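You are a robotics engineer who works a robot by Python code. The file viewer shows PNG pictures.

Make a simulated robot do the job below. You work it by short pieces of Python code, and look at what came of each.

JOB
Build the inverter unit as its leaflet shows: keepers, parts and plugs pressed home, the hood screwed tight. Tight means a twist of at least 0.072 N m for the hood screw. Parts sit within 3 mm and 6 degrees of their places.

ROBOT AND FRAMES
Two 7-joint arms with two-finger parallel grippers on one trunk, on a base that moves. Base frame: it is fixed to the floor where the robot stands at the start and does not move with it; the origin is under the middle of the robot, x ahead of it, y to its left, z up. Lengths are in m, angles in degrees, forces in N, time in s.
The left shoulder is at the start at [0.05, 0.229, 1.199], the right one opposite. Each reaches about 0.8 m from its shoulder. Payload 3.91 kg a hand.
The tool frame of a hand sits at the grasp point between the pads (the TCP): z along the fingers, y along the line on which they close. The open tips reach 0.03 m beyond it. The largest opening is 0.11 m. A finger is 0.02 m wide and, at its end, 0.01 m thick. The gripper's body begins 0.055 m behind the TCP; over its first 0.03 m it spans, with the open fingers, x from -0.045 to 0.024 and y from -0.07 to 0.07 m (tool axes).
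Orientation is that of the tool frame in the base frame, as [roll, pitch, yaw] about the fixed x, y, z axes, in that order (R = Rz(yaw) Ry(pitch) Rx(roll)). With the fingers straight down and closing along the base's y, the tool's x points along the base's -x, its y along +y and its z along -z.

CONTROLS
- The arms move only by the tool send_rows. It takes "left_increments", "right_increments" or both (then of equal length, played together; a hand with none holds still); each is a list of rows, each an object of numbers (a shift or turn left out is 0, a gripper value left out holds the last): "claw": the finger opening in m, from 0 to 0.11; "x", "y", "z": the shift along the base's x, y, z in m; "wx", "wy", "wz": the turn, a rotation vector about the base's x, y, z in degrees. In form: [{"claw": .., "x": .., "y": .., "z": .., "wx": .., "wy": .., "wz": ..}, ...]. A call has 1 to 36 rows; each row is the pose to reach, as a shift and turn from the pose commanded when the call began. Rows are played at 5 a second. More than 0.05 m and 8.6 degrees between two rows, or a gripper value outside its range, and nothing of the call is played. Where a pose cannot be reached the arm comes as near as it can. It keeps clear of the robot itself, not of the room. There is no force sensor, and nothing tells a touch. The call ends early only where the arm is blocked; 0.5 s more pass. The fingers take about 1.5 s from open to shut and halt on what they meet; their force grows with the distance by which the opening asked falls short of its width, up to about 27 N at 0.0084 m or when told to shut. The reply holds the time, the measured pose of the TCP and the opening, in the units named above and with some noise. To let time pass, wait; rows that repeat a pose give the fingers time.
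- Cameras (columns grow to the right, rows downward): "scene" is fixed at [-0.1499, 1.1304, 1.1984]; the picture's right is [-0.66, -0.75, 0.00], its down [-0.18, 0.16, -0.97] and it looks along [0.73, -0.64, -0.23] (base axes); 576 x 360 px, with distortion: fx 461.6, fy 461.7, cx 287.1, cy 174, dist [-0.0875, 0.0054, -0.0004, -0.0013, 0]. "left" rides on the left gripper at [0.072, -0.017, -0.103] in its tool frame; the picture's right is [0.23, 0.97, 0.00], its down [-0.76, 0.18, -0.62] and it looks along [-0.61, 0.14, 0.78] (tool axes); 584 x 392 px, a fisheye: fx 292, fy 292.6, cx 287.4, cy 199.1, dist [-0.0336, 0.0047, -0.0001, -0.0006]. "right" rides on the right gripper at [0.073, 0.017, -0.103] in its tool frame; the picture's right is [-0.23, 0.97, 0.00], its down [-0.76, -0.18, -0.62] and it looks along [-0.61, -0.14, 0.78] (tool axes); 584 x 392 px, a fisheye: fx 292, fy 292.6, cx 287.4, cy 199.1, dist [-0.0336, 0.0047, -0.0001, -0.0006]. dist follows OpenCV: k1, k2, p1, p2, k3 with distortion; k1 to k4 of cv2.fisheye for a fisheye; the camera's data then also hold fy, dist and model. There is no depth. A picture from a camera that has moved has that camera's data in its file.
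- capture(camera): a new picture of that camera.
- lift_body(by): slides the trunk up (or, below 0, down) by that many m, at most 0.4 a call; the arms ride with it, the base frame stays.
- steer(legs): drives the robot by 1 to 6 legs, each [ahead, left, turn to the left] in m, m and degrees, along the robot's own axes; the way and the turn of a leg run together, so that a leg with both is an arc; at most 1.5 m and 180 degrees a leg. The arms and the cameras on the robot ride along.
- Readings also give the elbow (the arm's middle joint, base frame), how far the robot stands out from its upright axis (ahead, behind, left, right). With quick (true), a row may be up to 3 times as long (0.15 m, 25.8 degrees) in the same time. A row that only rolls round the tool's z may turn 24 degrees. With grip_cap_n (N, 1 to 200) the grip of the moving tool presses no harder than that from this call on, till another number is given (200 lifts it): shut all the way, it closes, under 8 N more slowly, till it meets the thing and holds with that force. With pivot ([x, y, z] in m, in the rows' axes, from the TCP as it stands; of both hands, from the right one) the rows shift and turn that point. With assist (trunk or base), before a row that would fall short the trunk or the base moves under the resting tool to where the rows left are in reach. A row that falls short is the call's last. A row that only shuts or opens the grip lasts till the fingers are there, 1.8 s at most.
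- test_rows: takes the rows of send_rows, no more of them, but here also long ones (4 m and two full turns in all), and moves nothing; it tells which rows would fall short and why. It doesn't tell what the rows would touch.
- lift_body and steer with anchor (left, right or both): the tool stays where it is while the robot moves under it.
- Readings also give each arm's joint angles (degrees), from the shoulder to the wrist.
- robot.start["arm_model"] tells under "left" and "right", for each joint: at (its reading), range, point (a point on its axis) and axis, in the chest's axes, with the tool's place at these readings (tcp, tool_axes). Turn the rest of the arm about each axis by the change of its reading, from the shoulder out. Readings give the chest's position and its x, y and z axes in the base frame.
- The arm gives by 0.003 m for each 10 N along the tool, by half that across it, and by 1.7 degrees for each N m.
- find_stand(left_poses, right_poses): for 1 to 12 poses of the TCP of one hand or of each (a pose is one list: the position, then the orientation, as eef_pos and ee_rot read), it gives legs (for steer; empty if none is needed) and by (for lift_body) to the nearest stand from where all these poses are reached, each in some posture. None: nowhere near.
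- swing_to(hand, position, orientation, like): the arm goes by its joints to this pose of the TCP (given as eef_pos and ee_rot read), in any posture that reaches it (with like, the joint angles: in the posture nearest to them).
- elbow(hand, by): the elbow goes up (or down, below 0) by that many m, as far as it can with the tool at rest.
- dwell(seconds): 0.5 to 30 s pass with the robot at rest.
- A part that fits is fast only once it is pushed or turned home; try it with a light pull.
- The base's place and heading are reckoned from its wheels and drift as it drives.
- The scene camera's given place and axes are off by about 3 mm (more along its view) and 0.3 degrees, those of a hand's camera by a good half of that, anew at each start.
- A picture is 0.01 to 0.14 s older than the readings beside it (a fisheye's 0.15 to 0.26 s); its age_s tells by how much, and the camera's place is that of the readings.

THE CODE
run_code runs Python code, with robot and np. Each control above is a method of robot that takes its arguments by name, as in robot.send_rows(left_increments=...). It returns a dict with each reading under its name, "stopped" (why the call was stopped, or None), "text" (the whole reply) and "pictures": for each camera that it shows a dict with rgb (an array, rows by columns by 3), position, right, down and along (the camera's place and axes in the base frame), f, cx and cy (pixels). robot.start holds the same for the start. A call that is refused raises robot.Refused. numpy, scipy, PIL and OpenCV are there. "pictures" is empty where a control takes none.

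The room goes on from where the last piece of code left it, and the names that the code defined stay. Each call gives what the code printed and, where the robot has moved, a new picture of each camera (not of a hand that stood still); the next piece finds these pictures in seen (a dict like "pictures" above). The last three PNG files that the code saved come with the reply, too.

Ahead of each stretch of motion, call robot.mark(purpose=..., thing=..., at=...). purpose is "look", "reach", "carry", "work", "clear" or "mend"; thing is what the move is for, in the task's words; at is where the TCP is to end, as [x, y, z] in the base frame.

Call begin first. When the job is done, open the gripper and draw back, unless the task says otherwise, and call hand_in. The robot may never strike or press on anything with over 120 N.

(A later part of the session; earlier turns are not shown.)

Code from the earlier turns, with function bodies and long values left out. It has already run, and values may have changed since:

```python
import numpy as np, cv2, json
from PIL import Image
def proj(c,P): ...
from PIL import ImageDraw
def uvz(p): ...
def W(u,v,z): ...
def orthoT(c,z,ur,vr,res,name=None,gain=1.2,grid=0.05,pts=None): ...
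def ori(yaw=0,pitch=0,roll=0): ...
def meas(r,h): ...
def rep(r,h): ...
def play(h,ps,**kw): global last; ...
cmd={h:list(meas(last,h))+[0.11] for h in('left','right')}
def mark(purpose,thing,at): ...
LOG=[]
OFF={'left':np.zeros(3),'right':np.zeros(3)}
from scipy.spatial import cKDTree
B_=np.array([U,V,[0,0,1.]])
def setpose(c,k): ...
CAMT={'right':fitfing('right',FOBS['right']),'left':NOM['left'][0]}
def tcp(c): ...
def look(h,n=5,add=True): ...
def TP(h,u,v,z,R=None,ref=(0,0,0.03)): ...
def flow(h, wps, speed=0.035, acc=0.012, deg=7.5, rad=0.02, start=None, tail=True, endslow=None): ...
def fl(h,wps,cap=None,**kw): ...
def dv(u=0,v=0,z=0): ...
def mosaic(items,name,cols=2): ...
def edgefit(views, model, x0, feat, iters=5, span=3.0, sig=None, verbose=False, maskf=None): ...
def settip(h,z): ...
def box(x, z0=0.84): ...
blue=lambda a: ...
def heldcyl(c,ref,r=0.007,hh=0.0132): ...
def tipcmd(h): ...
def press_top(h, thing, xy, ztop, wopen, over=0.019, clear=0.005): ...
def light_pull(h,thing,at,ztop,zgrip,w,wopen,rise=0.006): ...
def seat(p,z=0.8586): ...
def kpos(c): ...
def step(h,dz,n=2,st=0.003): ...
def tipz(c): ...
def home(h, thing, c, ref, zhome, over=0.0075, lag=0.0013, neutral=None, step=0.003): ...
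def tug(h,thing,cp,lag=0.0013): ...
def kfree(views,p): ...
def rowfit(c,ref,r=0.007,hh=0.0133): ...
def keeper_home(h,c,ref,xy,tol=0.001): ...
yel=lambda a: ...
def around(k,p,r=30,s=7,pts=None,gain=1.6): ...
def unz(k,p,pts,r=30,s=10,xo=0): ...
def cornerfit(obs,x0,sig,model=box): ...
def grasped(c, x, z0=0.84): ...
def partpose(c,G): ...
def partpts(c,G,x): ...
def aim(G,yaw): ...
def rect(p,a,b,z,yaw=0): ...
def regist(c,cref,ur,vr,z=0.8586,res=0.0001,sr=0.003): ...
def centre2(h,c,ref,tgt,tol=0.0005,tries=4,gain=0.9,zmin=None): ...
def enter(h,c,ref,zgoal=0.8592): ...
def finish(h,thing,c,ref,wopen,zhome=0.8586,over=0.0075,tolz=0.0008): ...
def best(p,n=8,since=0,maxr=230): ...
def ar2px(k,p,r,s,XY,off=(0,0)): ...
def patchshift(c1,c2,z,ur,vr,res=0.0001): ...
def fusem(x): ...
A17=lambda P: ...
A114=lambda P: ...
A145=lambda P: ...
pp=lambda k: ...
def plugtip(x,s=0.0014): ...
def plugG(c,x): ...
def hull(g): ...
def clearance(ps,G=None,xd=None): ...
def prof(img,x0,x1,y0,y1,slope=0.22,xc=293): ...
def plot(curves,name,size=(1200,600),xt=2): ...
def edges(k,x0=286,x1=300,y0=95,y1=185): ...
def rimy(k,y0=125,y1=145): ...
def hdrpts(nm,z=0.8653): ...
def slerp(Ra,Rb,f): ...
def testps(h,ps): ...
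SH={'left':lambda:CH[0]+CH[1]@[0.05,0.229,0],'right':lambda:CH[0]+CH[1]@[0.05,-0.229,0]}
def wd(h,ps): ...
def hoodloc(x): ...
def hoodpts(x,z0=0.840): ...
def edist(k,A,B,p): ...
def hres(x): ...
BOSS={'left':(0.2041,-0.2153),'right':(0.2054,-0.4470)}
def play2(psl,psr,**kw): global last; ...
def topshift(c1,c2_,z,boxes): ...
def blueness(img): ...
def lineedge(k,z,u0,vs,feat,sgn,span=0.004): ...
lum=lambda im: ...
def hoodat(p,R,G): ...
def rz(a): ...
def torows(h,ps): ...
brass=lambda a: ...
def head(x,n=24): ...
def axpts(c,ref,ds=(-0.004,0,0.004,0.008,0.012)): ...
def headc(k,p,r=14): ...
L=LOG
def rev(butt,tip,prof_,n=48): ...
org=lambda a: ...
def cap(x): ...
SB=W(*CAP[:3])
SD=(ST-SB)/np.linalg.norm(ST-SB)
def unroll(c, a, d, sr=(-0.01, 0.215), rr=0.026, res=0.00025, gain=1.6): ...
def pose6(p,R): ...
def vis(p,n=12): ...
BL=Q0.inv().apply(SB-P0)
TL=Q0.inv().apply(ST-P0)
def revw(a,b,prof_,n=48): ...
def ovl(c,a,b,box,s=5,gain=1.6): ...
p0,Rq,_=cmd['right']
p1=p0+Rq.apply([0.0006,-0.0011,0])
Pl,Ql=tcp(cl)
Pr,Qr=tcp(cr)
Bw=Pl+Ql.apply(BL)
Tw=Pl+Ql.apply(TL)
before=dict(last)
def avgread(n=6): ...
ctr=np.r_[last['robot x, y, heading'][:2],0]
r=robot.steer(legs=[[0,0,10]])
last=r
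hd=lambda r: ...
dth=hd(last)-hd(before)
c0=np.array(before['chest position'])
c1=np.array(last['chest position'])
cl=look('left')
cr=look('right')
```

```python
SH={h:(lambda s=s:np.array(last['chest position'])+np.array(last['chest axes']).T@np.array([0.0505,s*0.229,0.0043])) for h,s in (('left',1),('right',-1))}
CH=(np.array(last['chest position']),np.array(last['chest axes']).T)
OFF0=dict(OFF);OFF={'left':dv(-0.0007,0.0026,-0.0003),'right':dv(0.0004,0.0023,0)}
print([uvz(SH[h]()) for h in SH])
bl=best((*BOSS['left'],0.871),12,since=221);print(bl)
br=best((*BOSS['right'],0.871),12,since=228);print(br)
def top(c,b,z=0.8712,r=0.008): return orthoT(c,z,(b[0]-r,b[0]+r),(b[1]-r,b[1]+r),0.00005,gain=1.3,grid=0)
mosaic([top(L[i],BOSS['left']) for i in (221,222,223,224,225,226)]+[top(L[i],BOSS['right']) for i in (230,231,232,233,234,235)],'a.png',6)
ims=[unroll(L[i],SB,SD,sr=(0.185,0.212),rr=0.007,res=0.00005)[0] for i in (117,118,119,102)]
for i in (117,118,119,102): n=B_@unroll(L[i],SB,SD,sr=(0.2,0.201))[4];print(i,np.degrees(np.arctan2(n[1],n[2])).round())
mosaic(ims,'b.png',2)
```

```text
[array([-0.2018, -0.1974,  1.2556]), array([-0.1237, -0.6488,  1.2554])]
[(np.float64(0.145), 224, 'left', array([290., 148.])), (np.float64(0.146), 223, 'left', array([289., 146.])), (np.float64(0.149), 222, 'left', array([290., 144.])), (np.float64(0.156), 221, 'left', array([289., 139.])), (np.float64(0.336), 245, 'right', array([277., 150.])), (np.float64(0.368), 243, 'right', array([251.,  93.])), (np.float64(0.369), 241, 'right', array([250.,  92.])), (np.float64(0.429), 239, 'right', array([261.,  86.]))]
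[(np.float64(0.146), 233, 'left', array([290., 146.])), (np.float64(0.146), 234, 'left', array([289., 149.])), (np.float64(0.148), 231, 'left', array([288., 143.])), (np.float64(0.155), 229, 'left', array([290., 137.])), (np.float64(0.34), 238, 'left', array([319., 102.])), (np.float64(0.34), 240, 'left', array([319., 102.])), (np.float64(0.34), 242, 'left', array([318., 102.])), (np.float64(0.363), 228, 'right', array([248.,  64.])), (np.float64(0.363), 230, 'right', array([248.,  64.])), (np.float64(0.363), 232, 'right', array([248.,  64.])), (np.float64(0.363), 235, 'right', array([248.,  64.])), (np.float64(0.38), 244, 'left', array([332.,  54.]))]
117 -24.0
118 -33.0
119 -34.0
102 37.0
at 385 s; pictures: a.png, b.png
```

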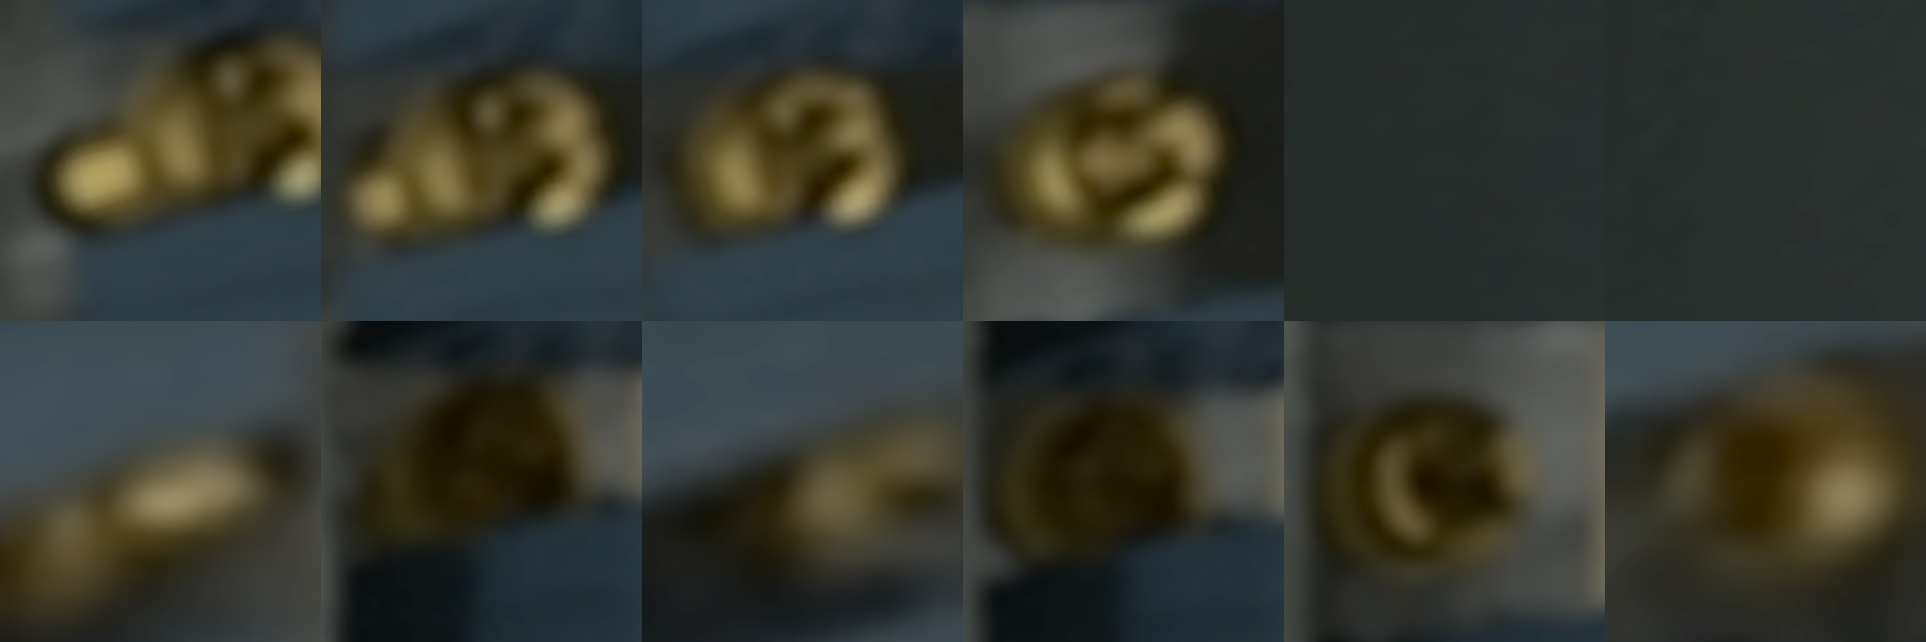

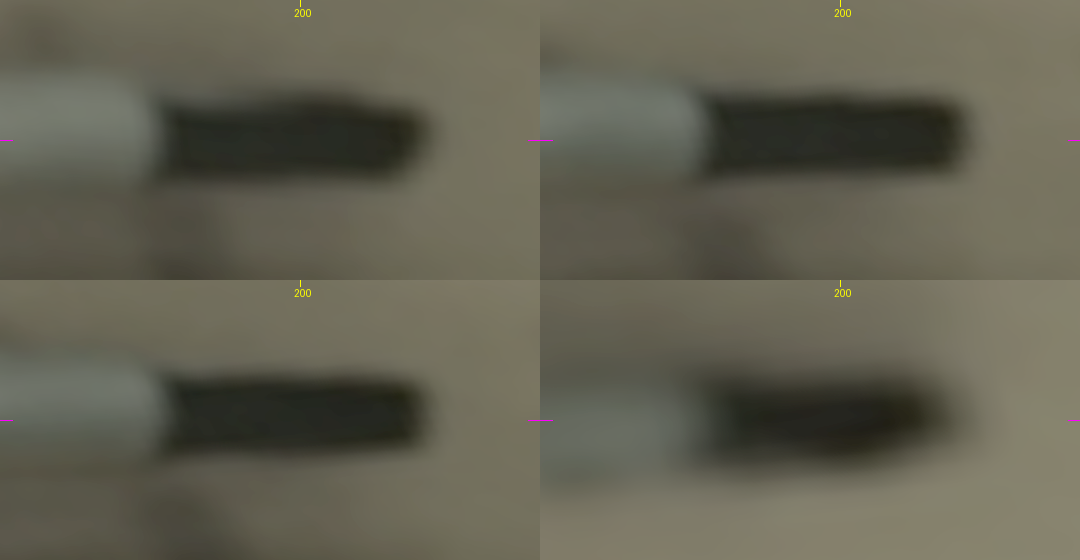

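```python
for i in (117,118,119): print(i,uvz(L[i]['position']))
ims=[]
for p in ((0.1618,-0.147,0.860),(0.2018,-0.147,0.860)):
    b=best(p,12);print(b)
    for d,i,h,q in b[:6]: ims.append(around(L[i],p,16,10,gain=1.3))
mosaic(ims,'a.png',6)
ims=[around(L[i],(*BOSS['left'],0.871),16,10,gain=1.3) for i in (221,222,223,224)]+[around(L[i],(*BOSS['right'],0.871),16,10,gain=1.8) for i in (229,231,233,234)]
mosaic(ims,'b.png',4)
```

```text
117 [ 0.3621 -0.1527  0.9739]
118 [ 0.3638 -0.1569  0.9417]
119 [ 0.3641 -0.158   0.941 ]
[(np.float64(0.129), 74, 'left', array([171.,  89.])), (np.float64(0.147), 226, 'left', array([289., 147.])), (np.float64(0.148), 218, 'left', array([210., 133.])), (np.float64(0.148), 219, 'left', array([212., 133.])), (np.float64(0.148), 225, 'left', array([288., 146.])), (np.float64(0.157), 216, 'left', array([213., 129.])), (np.float64(0.163), 138, 'left', array([169., 186.])), (np.float64(0.163), 139, 'left', array([166., 184.])), (np.float64(0.181), 29, 'left', array([511., 125.])), (np.float64(0.183), 30, 'left', array([213.,  61.])), (np.float64(0.186), 188, 'left', array([130.,  28.])), (np.float64(0.186), 189, 'left', array([133.,  26.]))]
[(np.float64(0.139), 224, 'left', array([325.,  11.])), (np.float64(0.14), 223, 'left', array([324.,  11.])), (np.float64(0.143), 222, 'left', array([324.,  11.])), (np.float64(0.147), 74, 'left', array([169., 166.])), (np.float64(0.147), 218, 'left', array([288., 148.])), (np.float64(0.147), 219, 'left', array([290., 147.])), (np.float64(0.151), 221, 'left', array([321.,  12.])), (np.float64(0.156), 216, 'left', array([287., 142.])), (np.float64(0.156), 226, 'left', array([363., 163.])), (np.float64(0.157), 225, 'left', array([361., 162.])), (np.float64(0.16), 220, 'left', array([353.,  24.])), (np.float64(0.175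), 151, 'left', array([540.,  37.]))]
at 385 s; pictures: a.png, b.png
```

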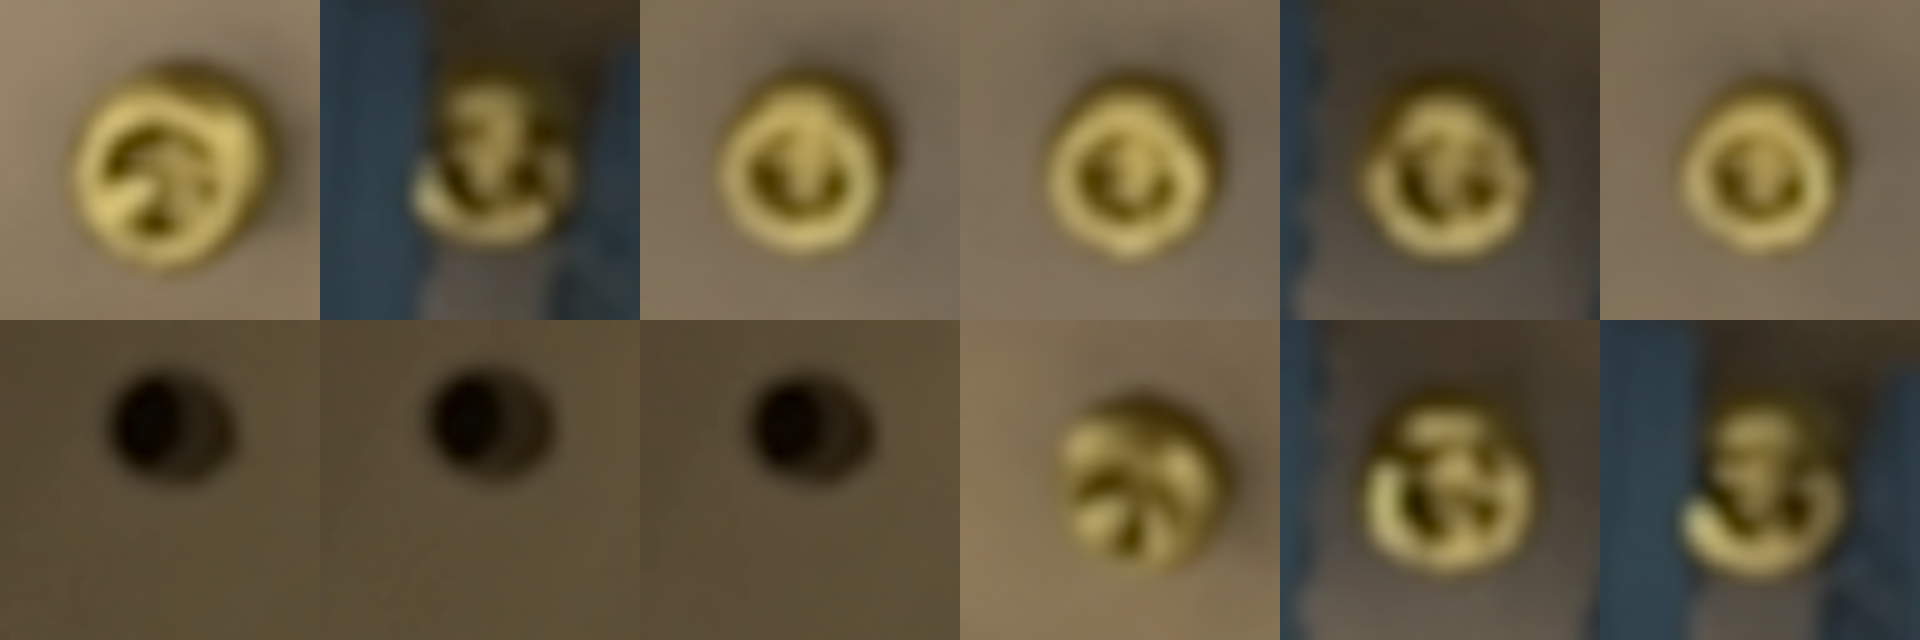

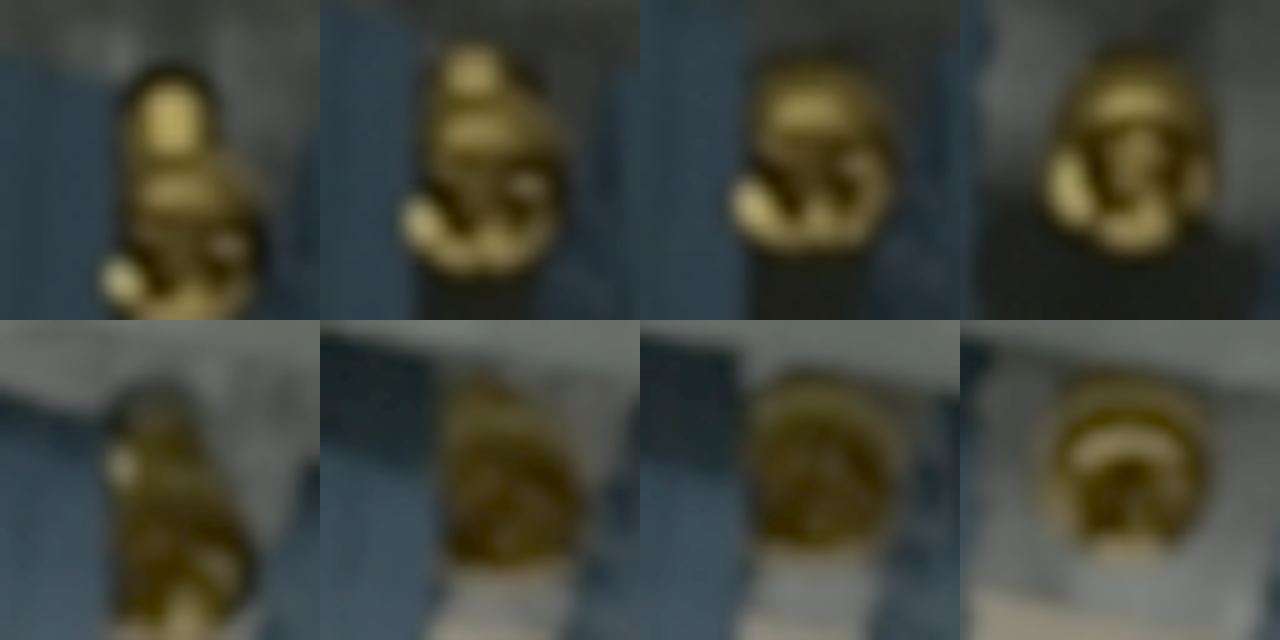

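```python
TT=np.array([0.0003,-0.0003,0.1932]);BT=np.array([-0.0002,-0.0003,-0.0126])
def handpts(h,p,R,g,drv=False):
    g=max(g,0.031);pts=[]
    for s in(-1,1):
        for z in np.arange(-0.055,0.031,0.01):
            for x in(-0.01,0.01):
                for y in(0,0.015 if z<0 else 0.01): pts.append([x,s*(g/2+y),z])
    for x in np.linspace(-0.045,0.024,5):
        for y in np.linspace(-0.07,0.07,9):
            for z in(-0.055,-0.08,-0.11): pts.append([x,y,z])
    for d in np.array([[a,b,c] for a in(-1,1) for b in(-1,1) for c in(-1,1)])*0.018: pts.append(CAMT[h]+d)
    if drv:
        for s in np.arange(0,0.206,0.006):
            for a in np.arange(0,6.28,0.8): r=0.0165 if s<0.107 else 0.003;pts.append([r*np.cos(a),r*np.sin(a),BT[2]+s])
    return p+R.apply(pts)
def gaps(psl,psr,dl=0):
    n=max(len(psl),len(psr));psl=psl+[psl[-1]]*(n-len(psl));psr=psr+[psr[-1]]*(n-len(psr))
    return [round(float(cKDTree(handpts('left',*a)).query(handpts('right',*b,drv=True))[0].min()*1000)) for a,b in zip(psl,psr)]
pl,Rl,_=cmd['left'];RW=ori(90,-70);Rm=ori(95,-55)
pW=TP('left',0.205,-0.178,0.893,RW)
psl=[(pl,Rl,0.058)]+flow('left',[(pl+Rl.apply([0,0,-0.05]),None,None),(TP('left',0.205,-0.135,1.03,Rm),Rm,None),(TP('left',0.205,-0.135,0.93,RW),RW,None),(pW,RW,None)],start=(pl,Rl,0.058),rad=0.035,speed=0.028)
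RD=ori(55,0);pD=TP('right',*BOSS['left'],0.884,RD,ref=TT)
pr,Rr,_=cmd['right'];Rmid=slerp(Rr,RD,0.75)
psr=flow('right',[(TP('right',0.204,-0.208,0.925,Rmid,ref=TT),Rmid,None),(pD,RD,None)],acc=0.012,deg=8.2,rad=0.05)
psr=[(pr,Rr,0.0)]*4+psr
print(len(psl),len(psr),gaps(psl,psr))
n=max(len(psl),len(psr));psl=psl+[psl[-1]]*(n-len(psl));psr=psr+[psr[-1]]*(n-len(psr))
for (p,R,g),(q,Q,_) in zip(psl,psr): print('L tips',uvz(p+R.apply([0,0,0.03])).round(3),'bit',uvz(q+Q.apply(TT)).round(3),'R tcp',uvz(q).round(3))
print(robot.test_rows(left_increments=torows('left',psl),right_increments=torows('right',psr))['text'])
```

```text
17 25 [11, 13, 21, 39, 47, 57, 66, 70, 60, 50, 45, 35, 27, 27, 31, 36, 40, 41, 41, 43, 44, 44, 44, 44, 44]
L tips [ 0.228 -0.26   1.028] bit [ 0.206 -0.153  0.933] R tcp [ 0.23  -0.287  1.069]
L tips [ 0.226 -0.252  1.036] bit [ 0.206 -0.153  0.933] R tcp [ 0.23  -0.287  1.069]
L tips [ 0.223 -0.237  1.051] bit [ 0.206 -0.153  0.933] R tcp [ 0.23  -0.287  1.069]
L tips [ 0.22  -0.217  1.058] bit [ 0.206 -0.153  0.933] R tcp [ 0.23  -0.287  1.069]
L tips [ 0.216 -0.194  1.052] bit [ 0.204 -0.153  0.933] R tcp [ 0.23  -0.286  1.07 ]
L tips [ 0.212 -0.172  1.043] bit [ 0.198 -0.154  0.932] R tcp [ 0.231 -0.283  1.073]
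L tips [ 0.208 -0.152  1.032] bit [ 0.192 -0.157  0.932] R tcp [ 0.232 -0.279  1.076]
L tips [ 0.206 -0.141  1.016] bit [ 0.186 -0.161  0.931] R tcp [ 0.233 -0.274  1.08 ]
L tips [ 0.206 -0.138  0.993] bit [ 0.182 -0.166  0.93 ] R tcp [ 0.234 -0.27   1.084]
L tips [ 0.206 -0.138  0.969] bit [ 0.179 -0.171  0.928] R tcp [ 0.235 -0.266  1.087]
L tips [ 0.206 -0.139  0.946] bit [ 0.178 -0.176  0.927] R tcp [ 0.236 -0.261  1.091]
L tips [ 0.206 -0.148  0.925] bit [ 0.178 -0.182  0.926] R tcp [ 0.237 -0.257  1.094]
L tips [ 0.206 -0.162  0.91 ] bit [ 0.18  -0.188  0.925] R tcp [ 0.238 -0.253  1.098]
L tips [ 0.206 -0.173  0.9  ] bit [ 0.183 -0.194  0.924] R tcp [ 0.239 -0.248  1.101]
L tips [ 0.206 -0.179  0.894] bit [ 0.188 -0.2    0.924] R tcp [ 0.24  -0.244  1.105]
L tips [ 0.206 -0.181  0.893] bit [ 0.194 -0.205  0.924] R tcp [ 0.24  -0.24   1.108]
L tips [ 0.206 -0.181  0.893] bit [ 0.199 -0.209  0.922] R tcp [ 0.239 -0.235  1.109]
L tips [ 0.206 -0.181  0.893] bit [ 0.202 -0.213  0.915] R tcp [ 0.234 -0.231  1.105]
L tips [ 0.206 -0.181  0.893] bit [ 0.202 -0.216  0.906] R tcp [ 0.225 -0.227  1.097]
L tips [ 0.206 -0.181  0.893] bit [ 0.202 -0.217  0.897] R tcp [ 0.217 -0.223  1.09 ]
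L tips [ 0.206 -0.181  0.893] bit [ 0.203 -0.218  0.891] R tcp [ 0.211 -0.22   1.084]
L tips [ 0.206 -0.181  0.893] bit [ 0.203 -0.218  0.887] R tcp [ 0.206 -0.218  1.08 ]
L tips [ 0.206 -0.181  0.893] bit [ 0.204 -0.218  0.884] R tcp [ 0.204 -0.217  1.078]
L tips [ 0.206 -0.181  0.893] bit [ 0.204 -0.218  0.884] R tcp [ 0.204 -0.217  1.077]
L tips [ 0.206 -0.181  0.893] bit [ 0.204 -0.218  0.884] R tcp [ 0.204 -0.217  1.077]
every row is in reach
at 385 s; pictures: scene
```

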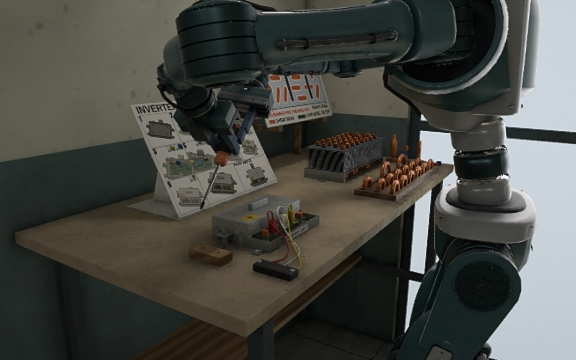

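```python
psl=[(pl,Rl,0.058)]+flow('left',[(pl+Rl.apply([0,0,-0.05]),None,None),(TP('left',0.205,-0.128,1.03,Rm),Rm,None),(TP('left',0.205,-0.128,0.93,RW),RW,None),(pW,RW,None)],start=(pl,Rl,0.058),rad=0.035,speed=0.02)
print(len(psl),len(psr),gaps(psl,psr))
n=max(len(psl),len(psr));psl=psl+[psl[-1]]*(n-len(psl));psr=psr+[psr[-1]]*(n-len(psr))
t=robot.test_rows(left_increments=torows('left',psl),right_increments=torows('right',psr))['text'];print(t)
if 'every row' in t and min(gaps(psl,psr)[3:])>25:
    mark('carry','screwdriver to the left hood screw',pD)
    play2(psl,psr)
    cl=look('left',8);cr=look('right',8)
    Pr,Qr=tcp(cr);Tw=Pr+Qr.apply(TT);Bw=Pr+Qr.apply(BT);print('tip',uvz(Tw))
    hp=(*BOSS['left'],0.8715)
    mosaic([around(c_,np.array(hp)+[0,0,0.008],45,8,pts=proj(c_,[Tw,W(*hp)])) for c_ in (cl,cr)],'a.png',2)
```

```text
21 25 [11, 14, 19, 34, 42, 47, 53, 62, 70, 76, 77, 73, 70, 69, 66, 61, 53, 46, 42, 43, 44, 44, 44, 44, 44]
every row is in reach
left t 390.6 uvz [ 0.2046 -0.1529  0.9021] err mm [-1.1 -0.5 -1.5] rot err [ 0.7 -0.2 -0.1] grip 0.058 stop None q [47.4, 45.5, -70.8, 62.5, 142.8, -76.2, 68.6]
right t 390.6 uvz [ 0.2045 -0.2164  1.077 ] err mm [ 0.9  0.8 -0.2] rot err [-0.3  0.2 -0.1] grip 0.0309 stop None q [94.3, -12.3, -92.5, 62.4, -84.6, 89.1, -150.6]
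  view 246 left (61, 0.1, array([0.21, 0.14, 0.17]))   tip [ 0.2057 -0.1812  0.8925] tip-cmd mm [-0.  -0.6 -0.8] deg [ 0.43 -0.38 -0.27]
  view 247 right (86, 0.07, array([0.39, 0.38, 0.15]))   tip [ 0.2046 -0.2169  1.0484] tip-cmd mm [1.  0.3 1.2] deg [-0.31  0.01 -0.22]
tip [ 0.2047 -0.2182  0.8852]
at 391 s; pictures: scene, right, left, a.png
```

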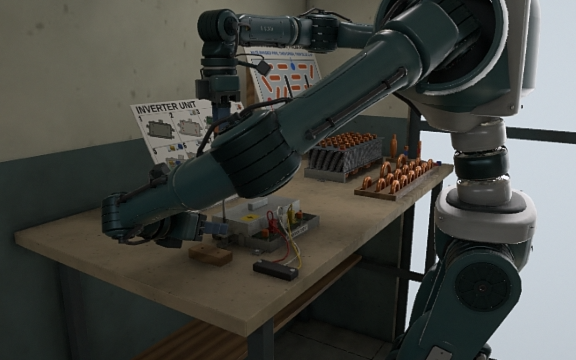

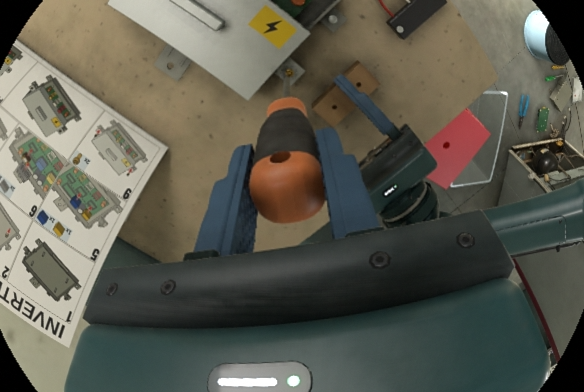

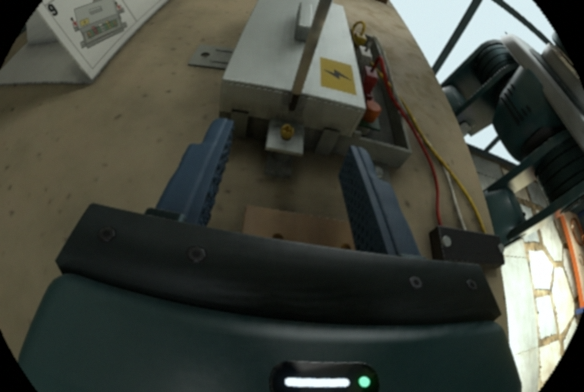

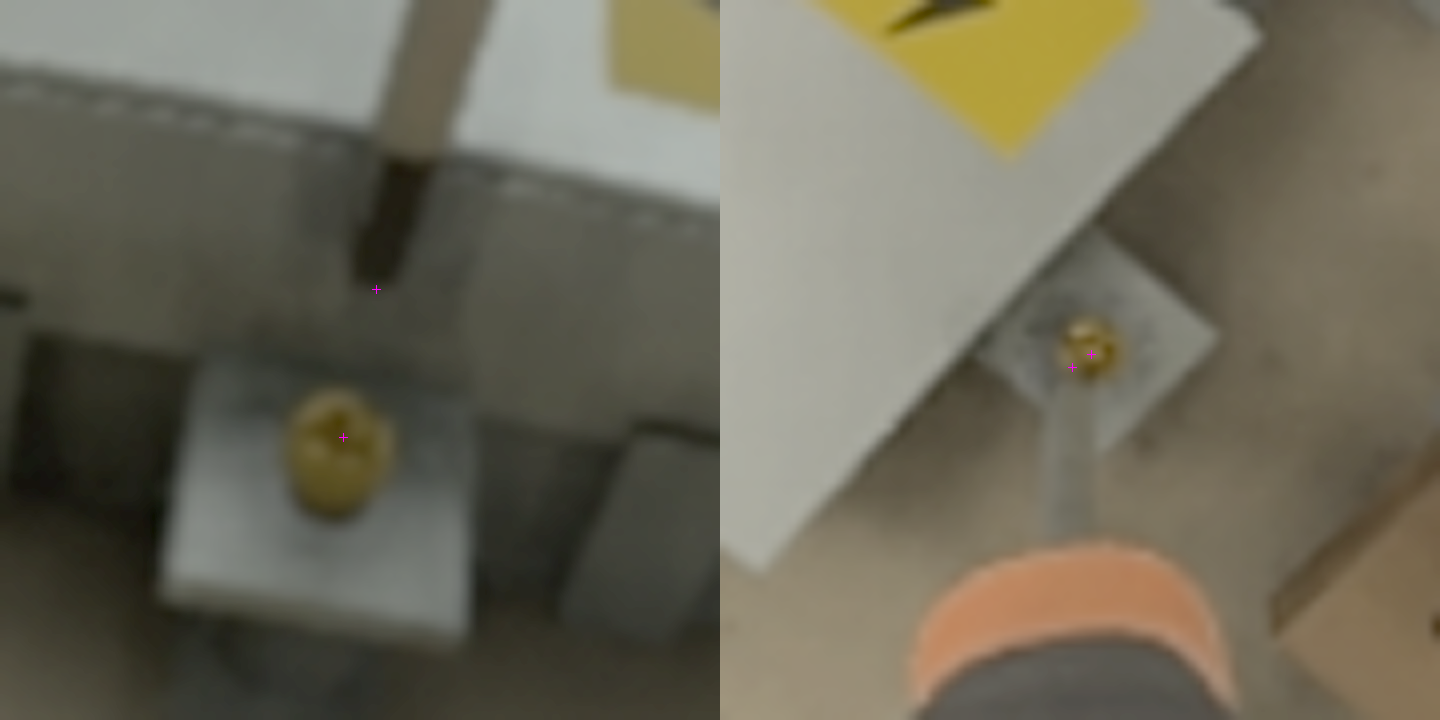

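```python
OFF={'left':dv(-0.0003,-0.0003,-0.0005),'right':dv(0.0008,0.0003,0.0008)}
def shaftline(c,a,b,srange,rr=0.006,sign=None):
    # lateral offsets of the two edges of the shaft about the line a->b
    d=(b-a)/np.linalg.norm(b-a);im,raw,s,r,n=unroll(c,a,d,sr=srange,rr=rr,res=0.0001);e=np.cross(d,n);out=[]
    for k in range(0,len(s)-49,50):
        p=raw[:,k:k+50].mean(1);gr=np.linalg.norm(np.gradient(p,axis=0),axis=1);m=len(r)//2;ed=[]
        for lo,hi in((m-45,m-10),(m+10,m+45)):
            j=lo+gr[lo:hi].argmax();w=np.clip(gr-0.6*gr[j],0,None)*(np.abs(np.arange(len(r))-j)<12);ed.append(w@r/w.sum())
        out.append((s[k+25],(ed[0]+ed[1])/2,ed[1]-ed[0]))
    return np.array(out),e,im
for c_,sr in ((cl,(0.15,0.21)),(cr,(0.15,0.21))):
    o,e,im=shaftline(c_,Bw,Tw,sr);print(c_['h'],(B_@e).round(2));print((o*1000).round(2).T)
    c_['un']=im
def top(c,b,z=0.8712,r=0.008,gain=1.3): return orthoT(c,z,(b[0]-r,b[0]+r),(b[1]-r,b[1]+r),0.00004,gain=gain,grid=0,pts=[b])
def stretch(im):
    a=np.array(im).astype(float);lo,hi=np.percentile(a,[0.5,99.8]);return Image.fromarray(((a-lo)/(hi-lo)*255).clip(0,255).astype(np.uint8))
mosaic([stretch(top(cl,BOSS['left'])),stretch(top(cr,BOSS['left'])),stretch(top(L[224],BOSS['left']))],'a.png',3)
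mosaic([stretch(cl['un']),stretch(cr['un'])],'b.png',1)
x,e=edgefit([cl,L[224]],head,[*BOSS['left'],0.0041,0.8676,0.0035],brass,sig=[0.001,0.001,0.0003,0.001,0.001]);print(x.round(4),e)
```

```text
left [ 0.99 -0.13 -0.  ]
[[152.5  157.5  162.5  167.5  172.5  177.5  182.5  187.5  192.5  197.5
  202.5  207.5 ]
 [  1.     0.8    0.93   0.9    0.91   0.93   0.96   0.93   1.42   0.32
    0.63  -0.73]
 [  5.72   5.41   5.65   5.65   5.65   5.76   5.7    5.82   6.15   3.59
    3.95   5.81]]
right [-0.66  0.75 -0.  ]
[[152.5  157.5  162.5  167.5  172.5  177.5  182.5  187.5  192.5  197.5
  202.5  207.5 ]
 [  0.51   0.54  -0.51  -0.42  -0.39  -0.3   -0.25  -1.05   0.48  -0.39
   -0.34  -0.38]
 [  3.67   3.8    5.97   5.93   6.16   5.97   6.11   7.55   4.84   6.78
    7.12   2.5 ]]
[ 0.2041 -0.2142  0.0036  0.8674  0.0057] 0.31
at 391 s; pictures: a.png, b.png
```

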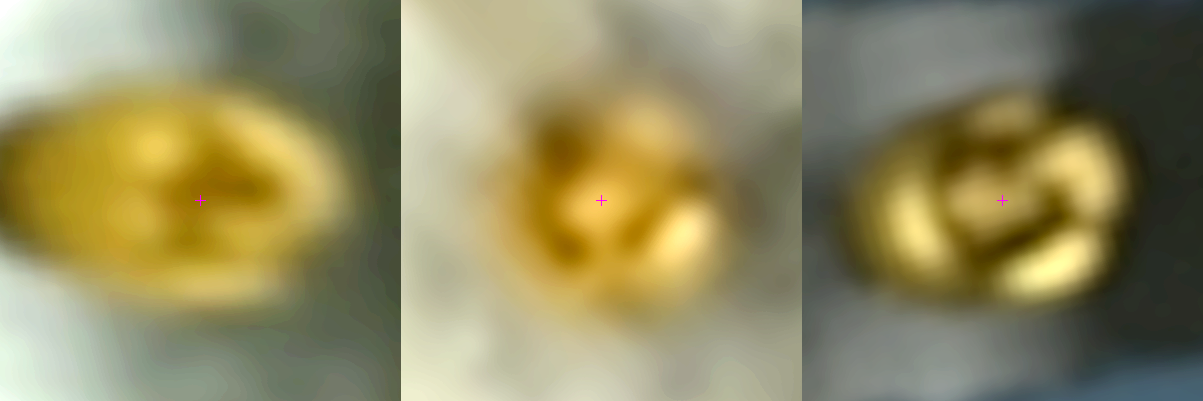

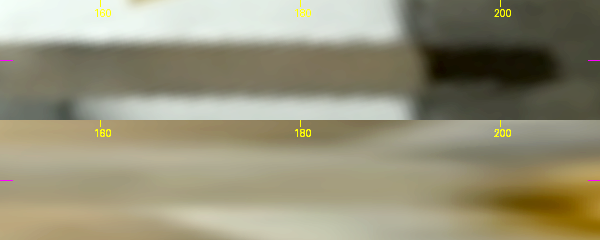

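```python
HEAD={'left':np.array([0.2043,-0.2156]),'right':np.array(BOSS['right'])}
tipw=W(0.2054,-0.2180,0.8853);TT=Qr.inv().apply(tipw-Pr);print('TT',TT.round(4))
CL0=cl;CR0=cr
def obs(b='left',n=6,name='a.png',both=True):
    global cl,cr,Pr,Qr,Tw,Bw
    cr=look('right',n)
    if both:
        cl=look('left',n)
    Pr,Qr=tcp(cr);Tw=Pr+Qr.apply(TT);Bw=Pr+Qr.apply(BT);m=meas(last,'right')
    print('bit by camera',uvz(Tw),'by readings',uvz(m[0]+m[1].apply(TT)),'cmd',uvz(cmd['right'][0]+cmd['right'][1].apply(TT)))
    hp=np.r_[HEAD[b],0.8715]
    mosaic([around(c_,hp+[0,0,0.002],28,12,pts=proj(c_,[Tw,W(*hp)]),gain=1.8) for c_ in ((cl,cr) if both else (cr,))],name,2)
p1=cmd['right'][0]+dv(-0.0011,0.0024,-0.0115)
mark('work','left hood screw',p1)
fl('right',[(p1,None,None)],speed=0.006,acc=0.004,endslow=0.003)
obs()
```

```text
TT [-0.0003 -0.0008  0.1931]
right t 391.8 uvz [ 0.2032 -0.2146  1.0661] err mm [0.7 0.2 0.4] rot err [-0.2  0.3 -0.2] grip 0.0309 stop None q [93.0, -12.9, -93.4, 61.7, -85.3, 87.9, -150.6]
  view 248 right (90, 0.09, array([0.36, 0.33, 0.15]))   tip [ 0.2033 -0.2138  1.0355] tip-cmd mm [ 0.7  0.9 -0.2] deg [-0.16  0.09 -0.17]
  view 249 left (64, 0.1, array([0.2 , 0.13, 0.16]))   tip [ 0.2057 -0.1812  0.8925] tip-cmd mm [ 0.  -0.6 -0.8] deg [ 0.41 -0.4  -0.25]
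bit by camera [ 0.2038 -0.2145  0.8724] by readings [ 0.2029 -0.2152  0.873 ] cmd [ 0.2033 -0.215   0.8726]
at 392 s; pictures: scene, right, a.png
```

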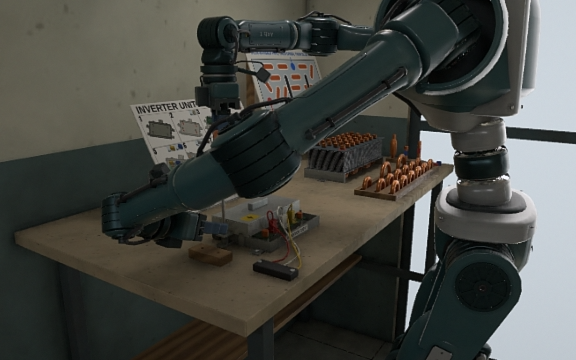

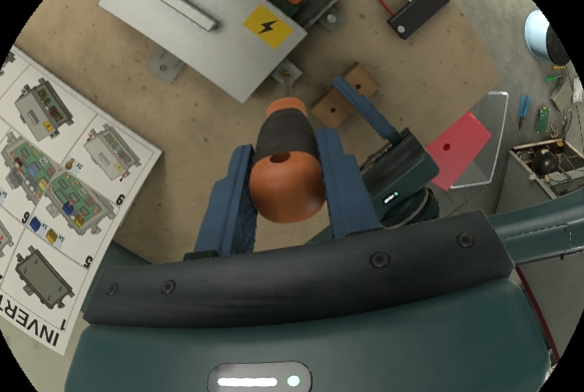

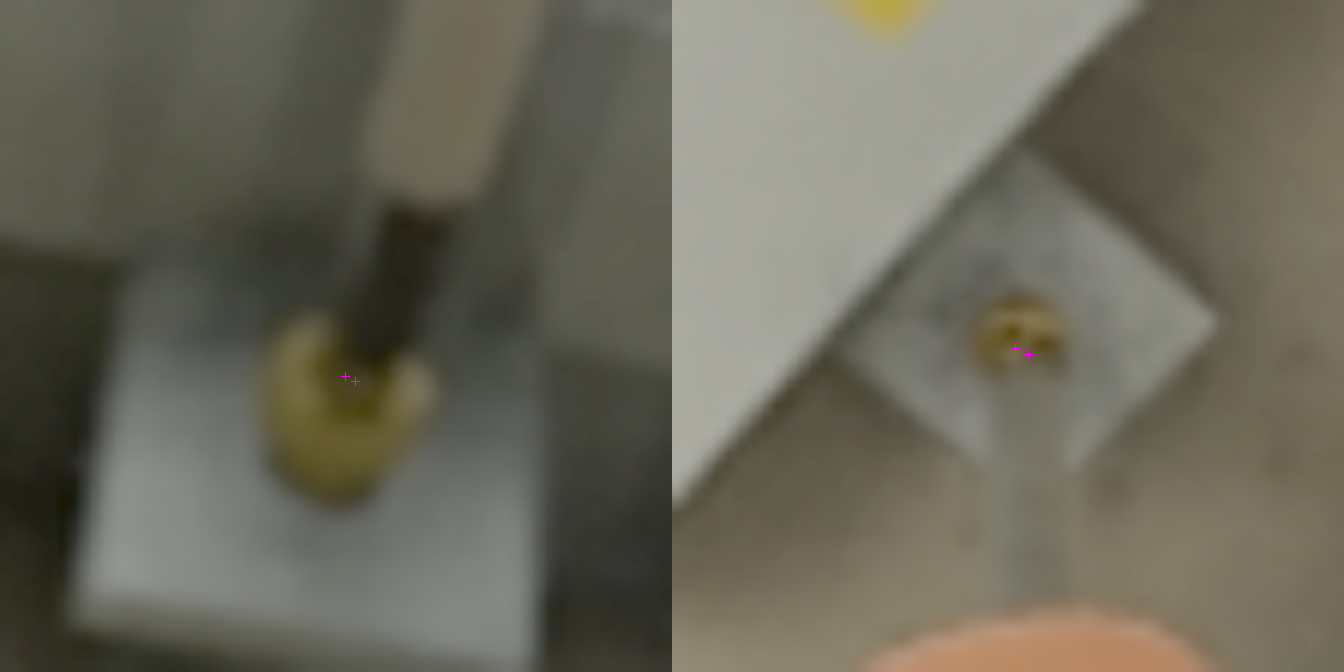

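```python
p0=cmd['right'][0];Rq=cmd['right'][1];p1=p0+dv(0.0006,-0.0009,-0.0045)
play('right',[(p0+dv(0.0006,-0.0009,-0.0005),Rq,0),(p0+dv(0.0006,-0.0009,-0.0025),Rq,0),(p1,Rq,0),(p1,Rq,0)])
obs()
```

```text
right t 392.7 uvz [ 0.2046 -0.2137  1.0632] err mm [1.5 2.  2. ] rot err [-0.3  0.4 -0.1] grip 0.0309 stop None q [92.7, -12.9, -93.5, 61.3, -85.2, 87.9, -151.0]
  view 250 right (90, 0.09, array([0.37, 0.34, 0.15]))   tip [ 0.204  -0.2147  1.0333] tip-cmd mm [0.9 0.9 2.1] deg [-0.11  0.26 -0.14]
  view 251 left (64, 0.09, array([0.21, 0.14, 0.17]))   tip [ 0.2057 -0.1812  0.8926] tip-cmd mm [ 0.  -0.6 -0.7] deg [ 0.43 -0.39 -0.28]
bit by camera [ 0.2041 -0.2153  0.8702] by readings [ 0.2038 -0.2145  0.8701] cmd [ 0.2039 -0.2159  0.8681]
at 393 s; pictures: scene, a.png
```

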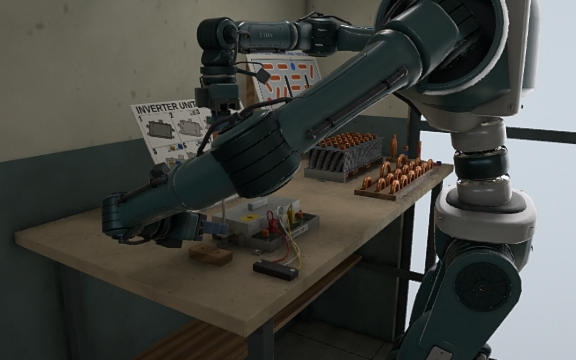

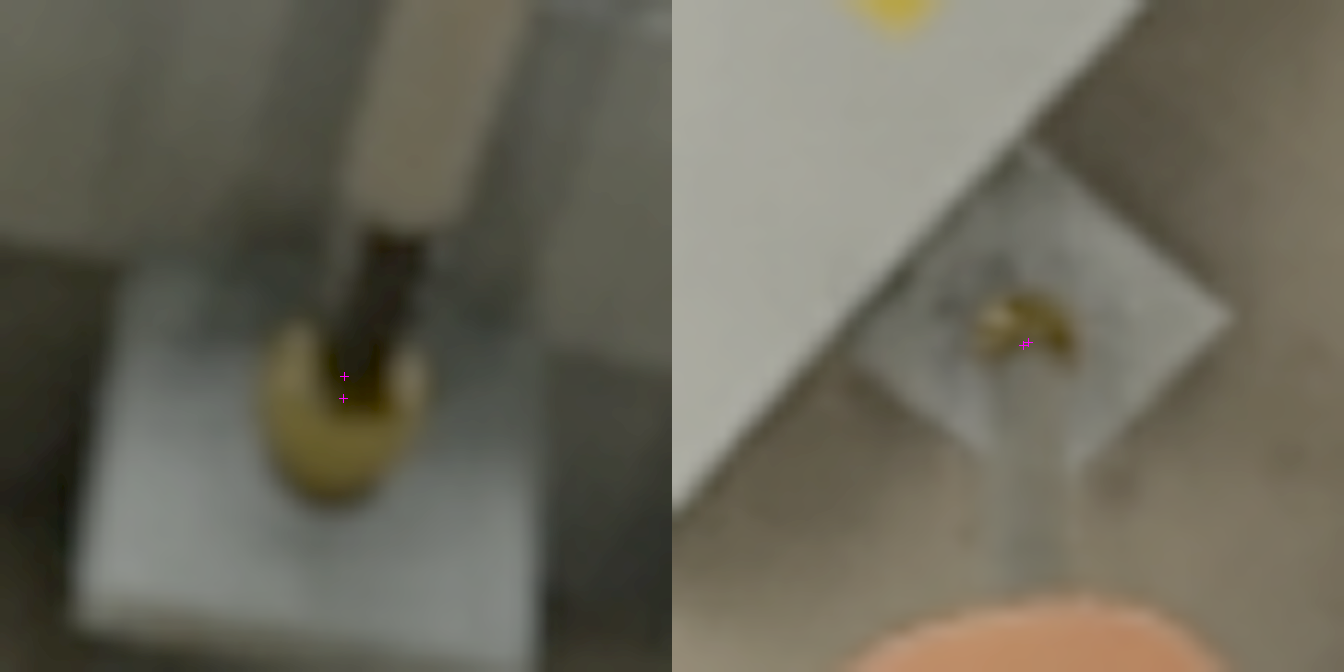

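```python
YAW=55.0
def drvpose(tip,yaw):
    R=ori(yaw,0);return (np.array(tip)-R.apply(TT),R,0.0)
def ctip(): return cmd['right'][0]+cmd['right'][1].apply(TT)
def turnrows(tip0,yaw0,yaw1,dz=0,step=23.0):
    D=abs(yaw1-yaw0);n=2
    while True:
        k=np.arange(n);v=np.minimum(np.minimum(12*(k+1),12*(n-k)),step)
        if v.sum()>=D: break
        n+=1
    f=np.cumsum(v)/v.sum()
    return [drvpose(tip0+[0,0,dz*x],yaw0+(yaw1-yaw0)*x) for x in f]
ps=turnrows(ctip(),YAW,-45,dz=-0.0005);ps+=ps[-1:]
print(len(ps))
if testps('right',ps):
    try:
        play('right',ps);YAW=-45
    except robot.Refused as e:
        print('refused',e)
    obs()
```

```text
7
every row is in reach
right t 394.6 uvz [ 0.2051 -0.214   1.0624] err mm [0.8 1.2 1.7] rot err [-0.   0.1 -0.4] grip 0.0309 stop None q [94.9, -13.0, -96.7, 61.5, -81.8, 85.5, -50.9]
  view 252 right (108, 0.09, array([0.3 , 0.28, 0.18]))   tip [ 0.2055 -0.214   1.0319] tip-cmd mm [1.2 1.2 1.2] deg [-0.16  0.27 -0.35]
  view 253 left (66, 0.11, array([0.22, 0.13, 0.17]))   tip [ 0.2056 -0.1814  0.8927] tip-cmd mm [-0.1 -0.8 -0.6] deg [ 0.42 -0.39 -0.28]
bit by camera [ 0.2044 -0.2152  0.8688] by readings [ 0.2043 -0.2147  0.8693] cmd [ 0.2039 -0.2159  0.8676]
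at 395 s; pictures: scene, right, a.png
```

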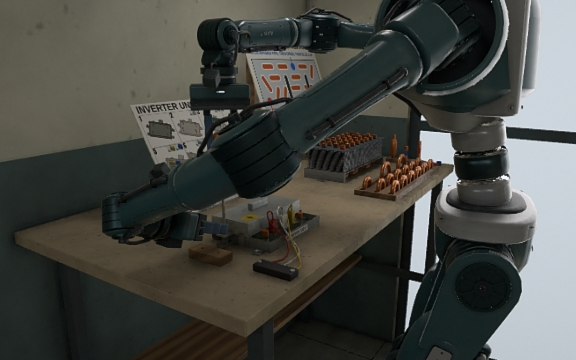

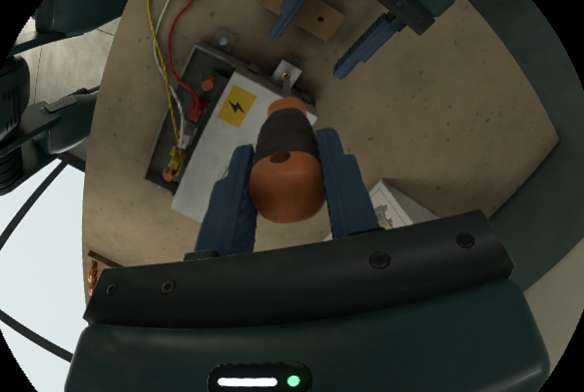

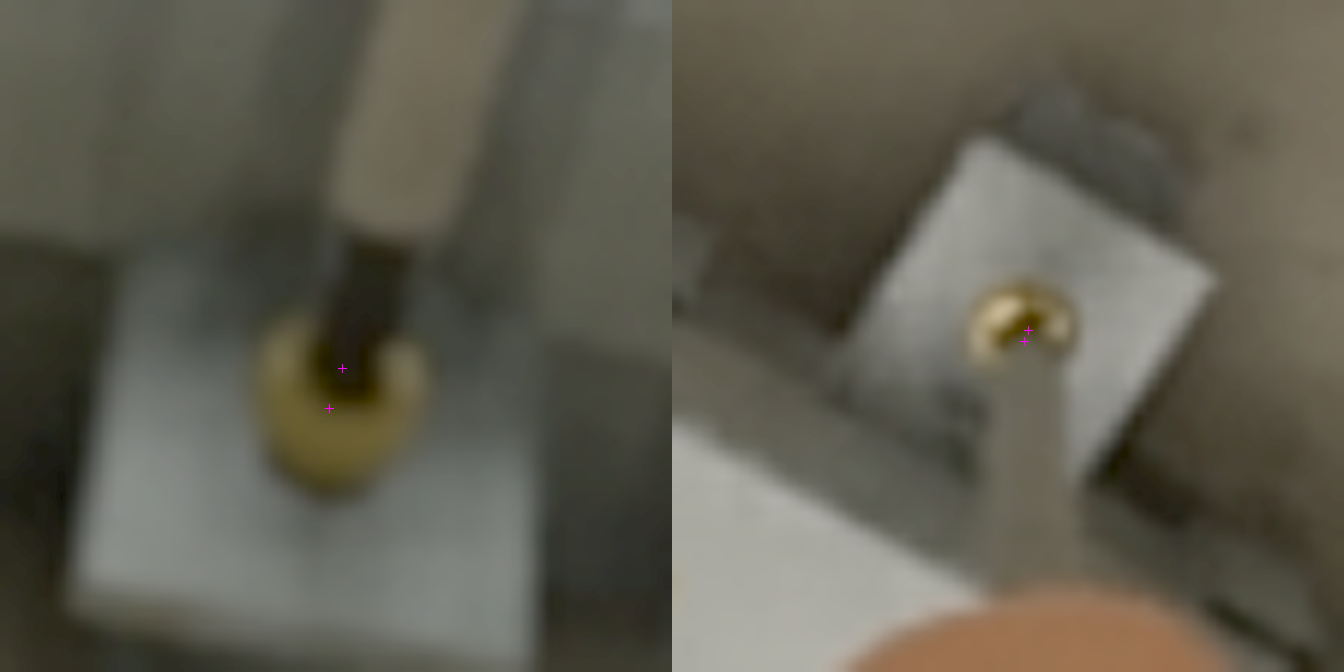

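```python
def side(c,b='left',zr=(0.858,0.888),r=0.012,res=0.00005,ref=None):
    # picture on the upright plane through the screw's axis that faces the camera
    k=dict(c)
    if ref is not None: setpose(k,ref)
    a=W(*HEAD[b],0);n=k['position']-a;n[2]=0;n/=np.linalg.norm(n);e=np.cross([0,0,1.],n)
    zs=np.arange(zr[1],zr[0],-res);rs=np.arange(-r,r,res);Z,R_=np.meshgrid(zs,rs,indexing='ij')
    uv=proj(k,a+R_.reshape(-1,1)*e+Z.reshape(-1,1)*np.array([0,0,1.])).astype(np.float32).reshape(len(zs),len(rs),2)
    return cv2.remap(c['rgb'],uv[...,0],uv[...,1],cv2.INTER_CUBIC).astype(float),zs,rs
def edge1(p,x,lo,hi,sg):
    g=sg*np.gradient(p);m=(x>=lo)&(x<=hi);j=np.where(m)[0][g[m].argmax()];w=np.clip(g-0.5*g[j],0,None)*(np.abs(np.arange(len(x))-j)<25);return float(w@x/w.sum())
def track(c,ref=None):
    a,zs,rs=side(c,zr=(0.852,0.888),ref=ref or CL0);m=np.abs(rs)<0.0012
    y=(a[...,0]+a[...,1])/2-a[...,2];y=y/(a.mean(2)+20)
    hb=edge1(y[:,m].mean(1),zs,0.854,0.868,-1);col=edge1(a[:,m].mean((1,2)),zs,0.874,0.887,-1)
    return round(hb,5),round(col,5)
def sideim(c,ref=None,gain=1.8,b='left'):
    a,zs,rs=side(c,b,zr=(0.852,0.888),ref=ref,res=0.00008);im=Image.fromarray((255*(a/255)**(1/gain)).astype(np.uint8));d=ImageDraw.Draw(im)
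    for z in np.arange(0.855,0.888,0.005): Y=(zs[0]-z)/0.00008;d.line([0,Y,10,Y],fill=(255,255,0));d.text((12,Y-5),'%.3f'%z,fill=(255,255,0))
    return im
ps=turnrows(ctip(),YAW,-255,dz=-0.0012);ps+=ps[-1:]
if testps('right',ps):
    play('right',ps);YAW=-255
    obs()
    ks=[246,249,251,253,len(LOG)-1]
    print([track(L[i]) for i in ks]);mosaic([sideim(L[i],CL0) for i in ks],'b.png',5)
```

```text
every row is in reach
right t 397.3 uvz [ 0.2044 -0.2142  1.0612] err mm [1.2 2.2 1.7] rot err [ 0.   0.1 -0.3] grip 0.0309 stop None q [100.7, -14.0, -105.3, 62.0, -71.9, 79.6, 157.9]
  view 254 right (98, 0.09, array([0.3, 0.4, 0.2]))   tip [ 0.2041 -0.2155  1.0316] tip-cmd mm [0.8 0.9 2.1] deg [-0.2   0.25  0.3 ]
  view 255 left (66, 0.11, array([0.21, 0.13, 0.17]))   tip [ 0.2054 -0.1812  0.8928] tip-cmd mm [-0.3 -0.6 -0.5] deg [ 0.43 -0.41 -0.28]
bit by camera [ 0.204  -0.2156  0.8685] by readings [ 0.2047 -0.2135  0.8681] cmd [ 0.2039 -0.2159  0.8664]
[(0.86201, 0.87387), (0.86205, 0.88505), (0.86189, 0.88282), (0.86153, 0.88132), (0.86171, 0.88097)]
at 397 s; pictures: scene, right, a.png, b.png
```

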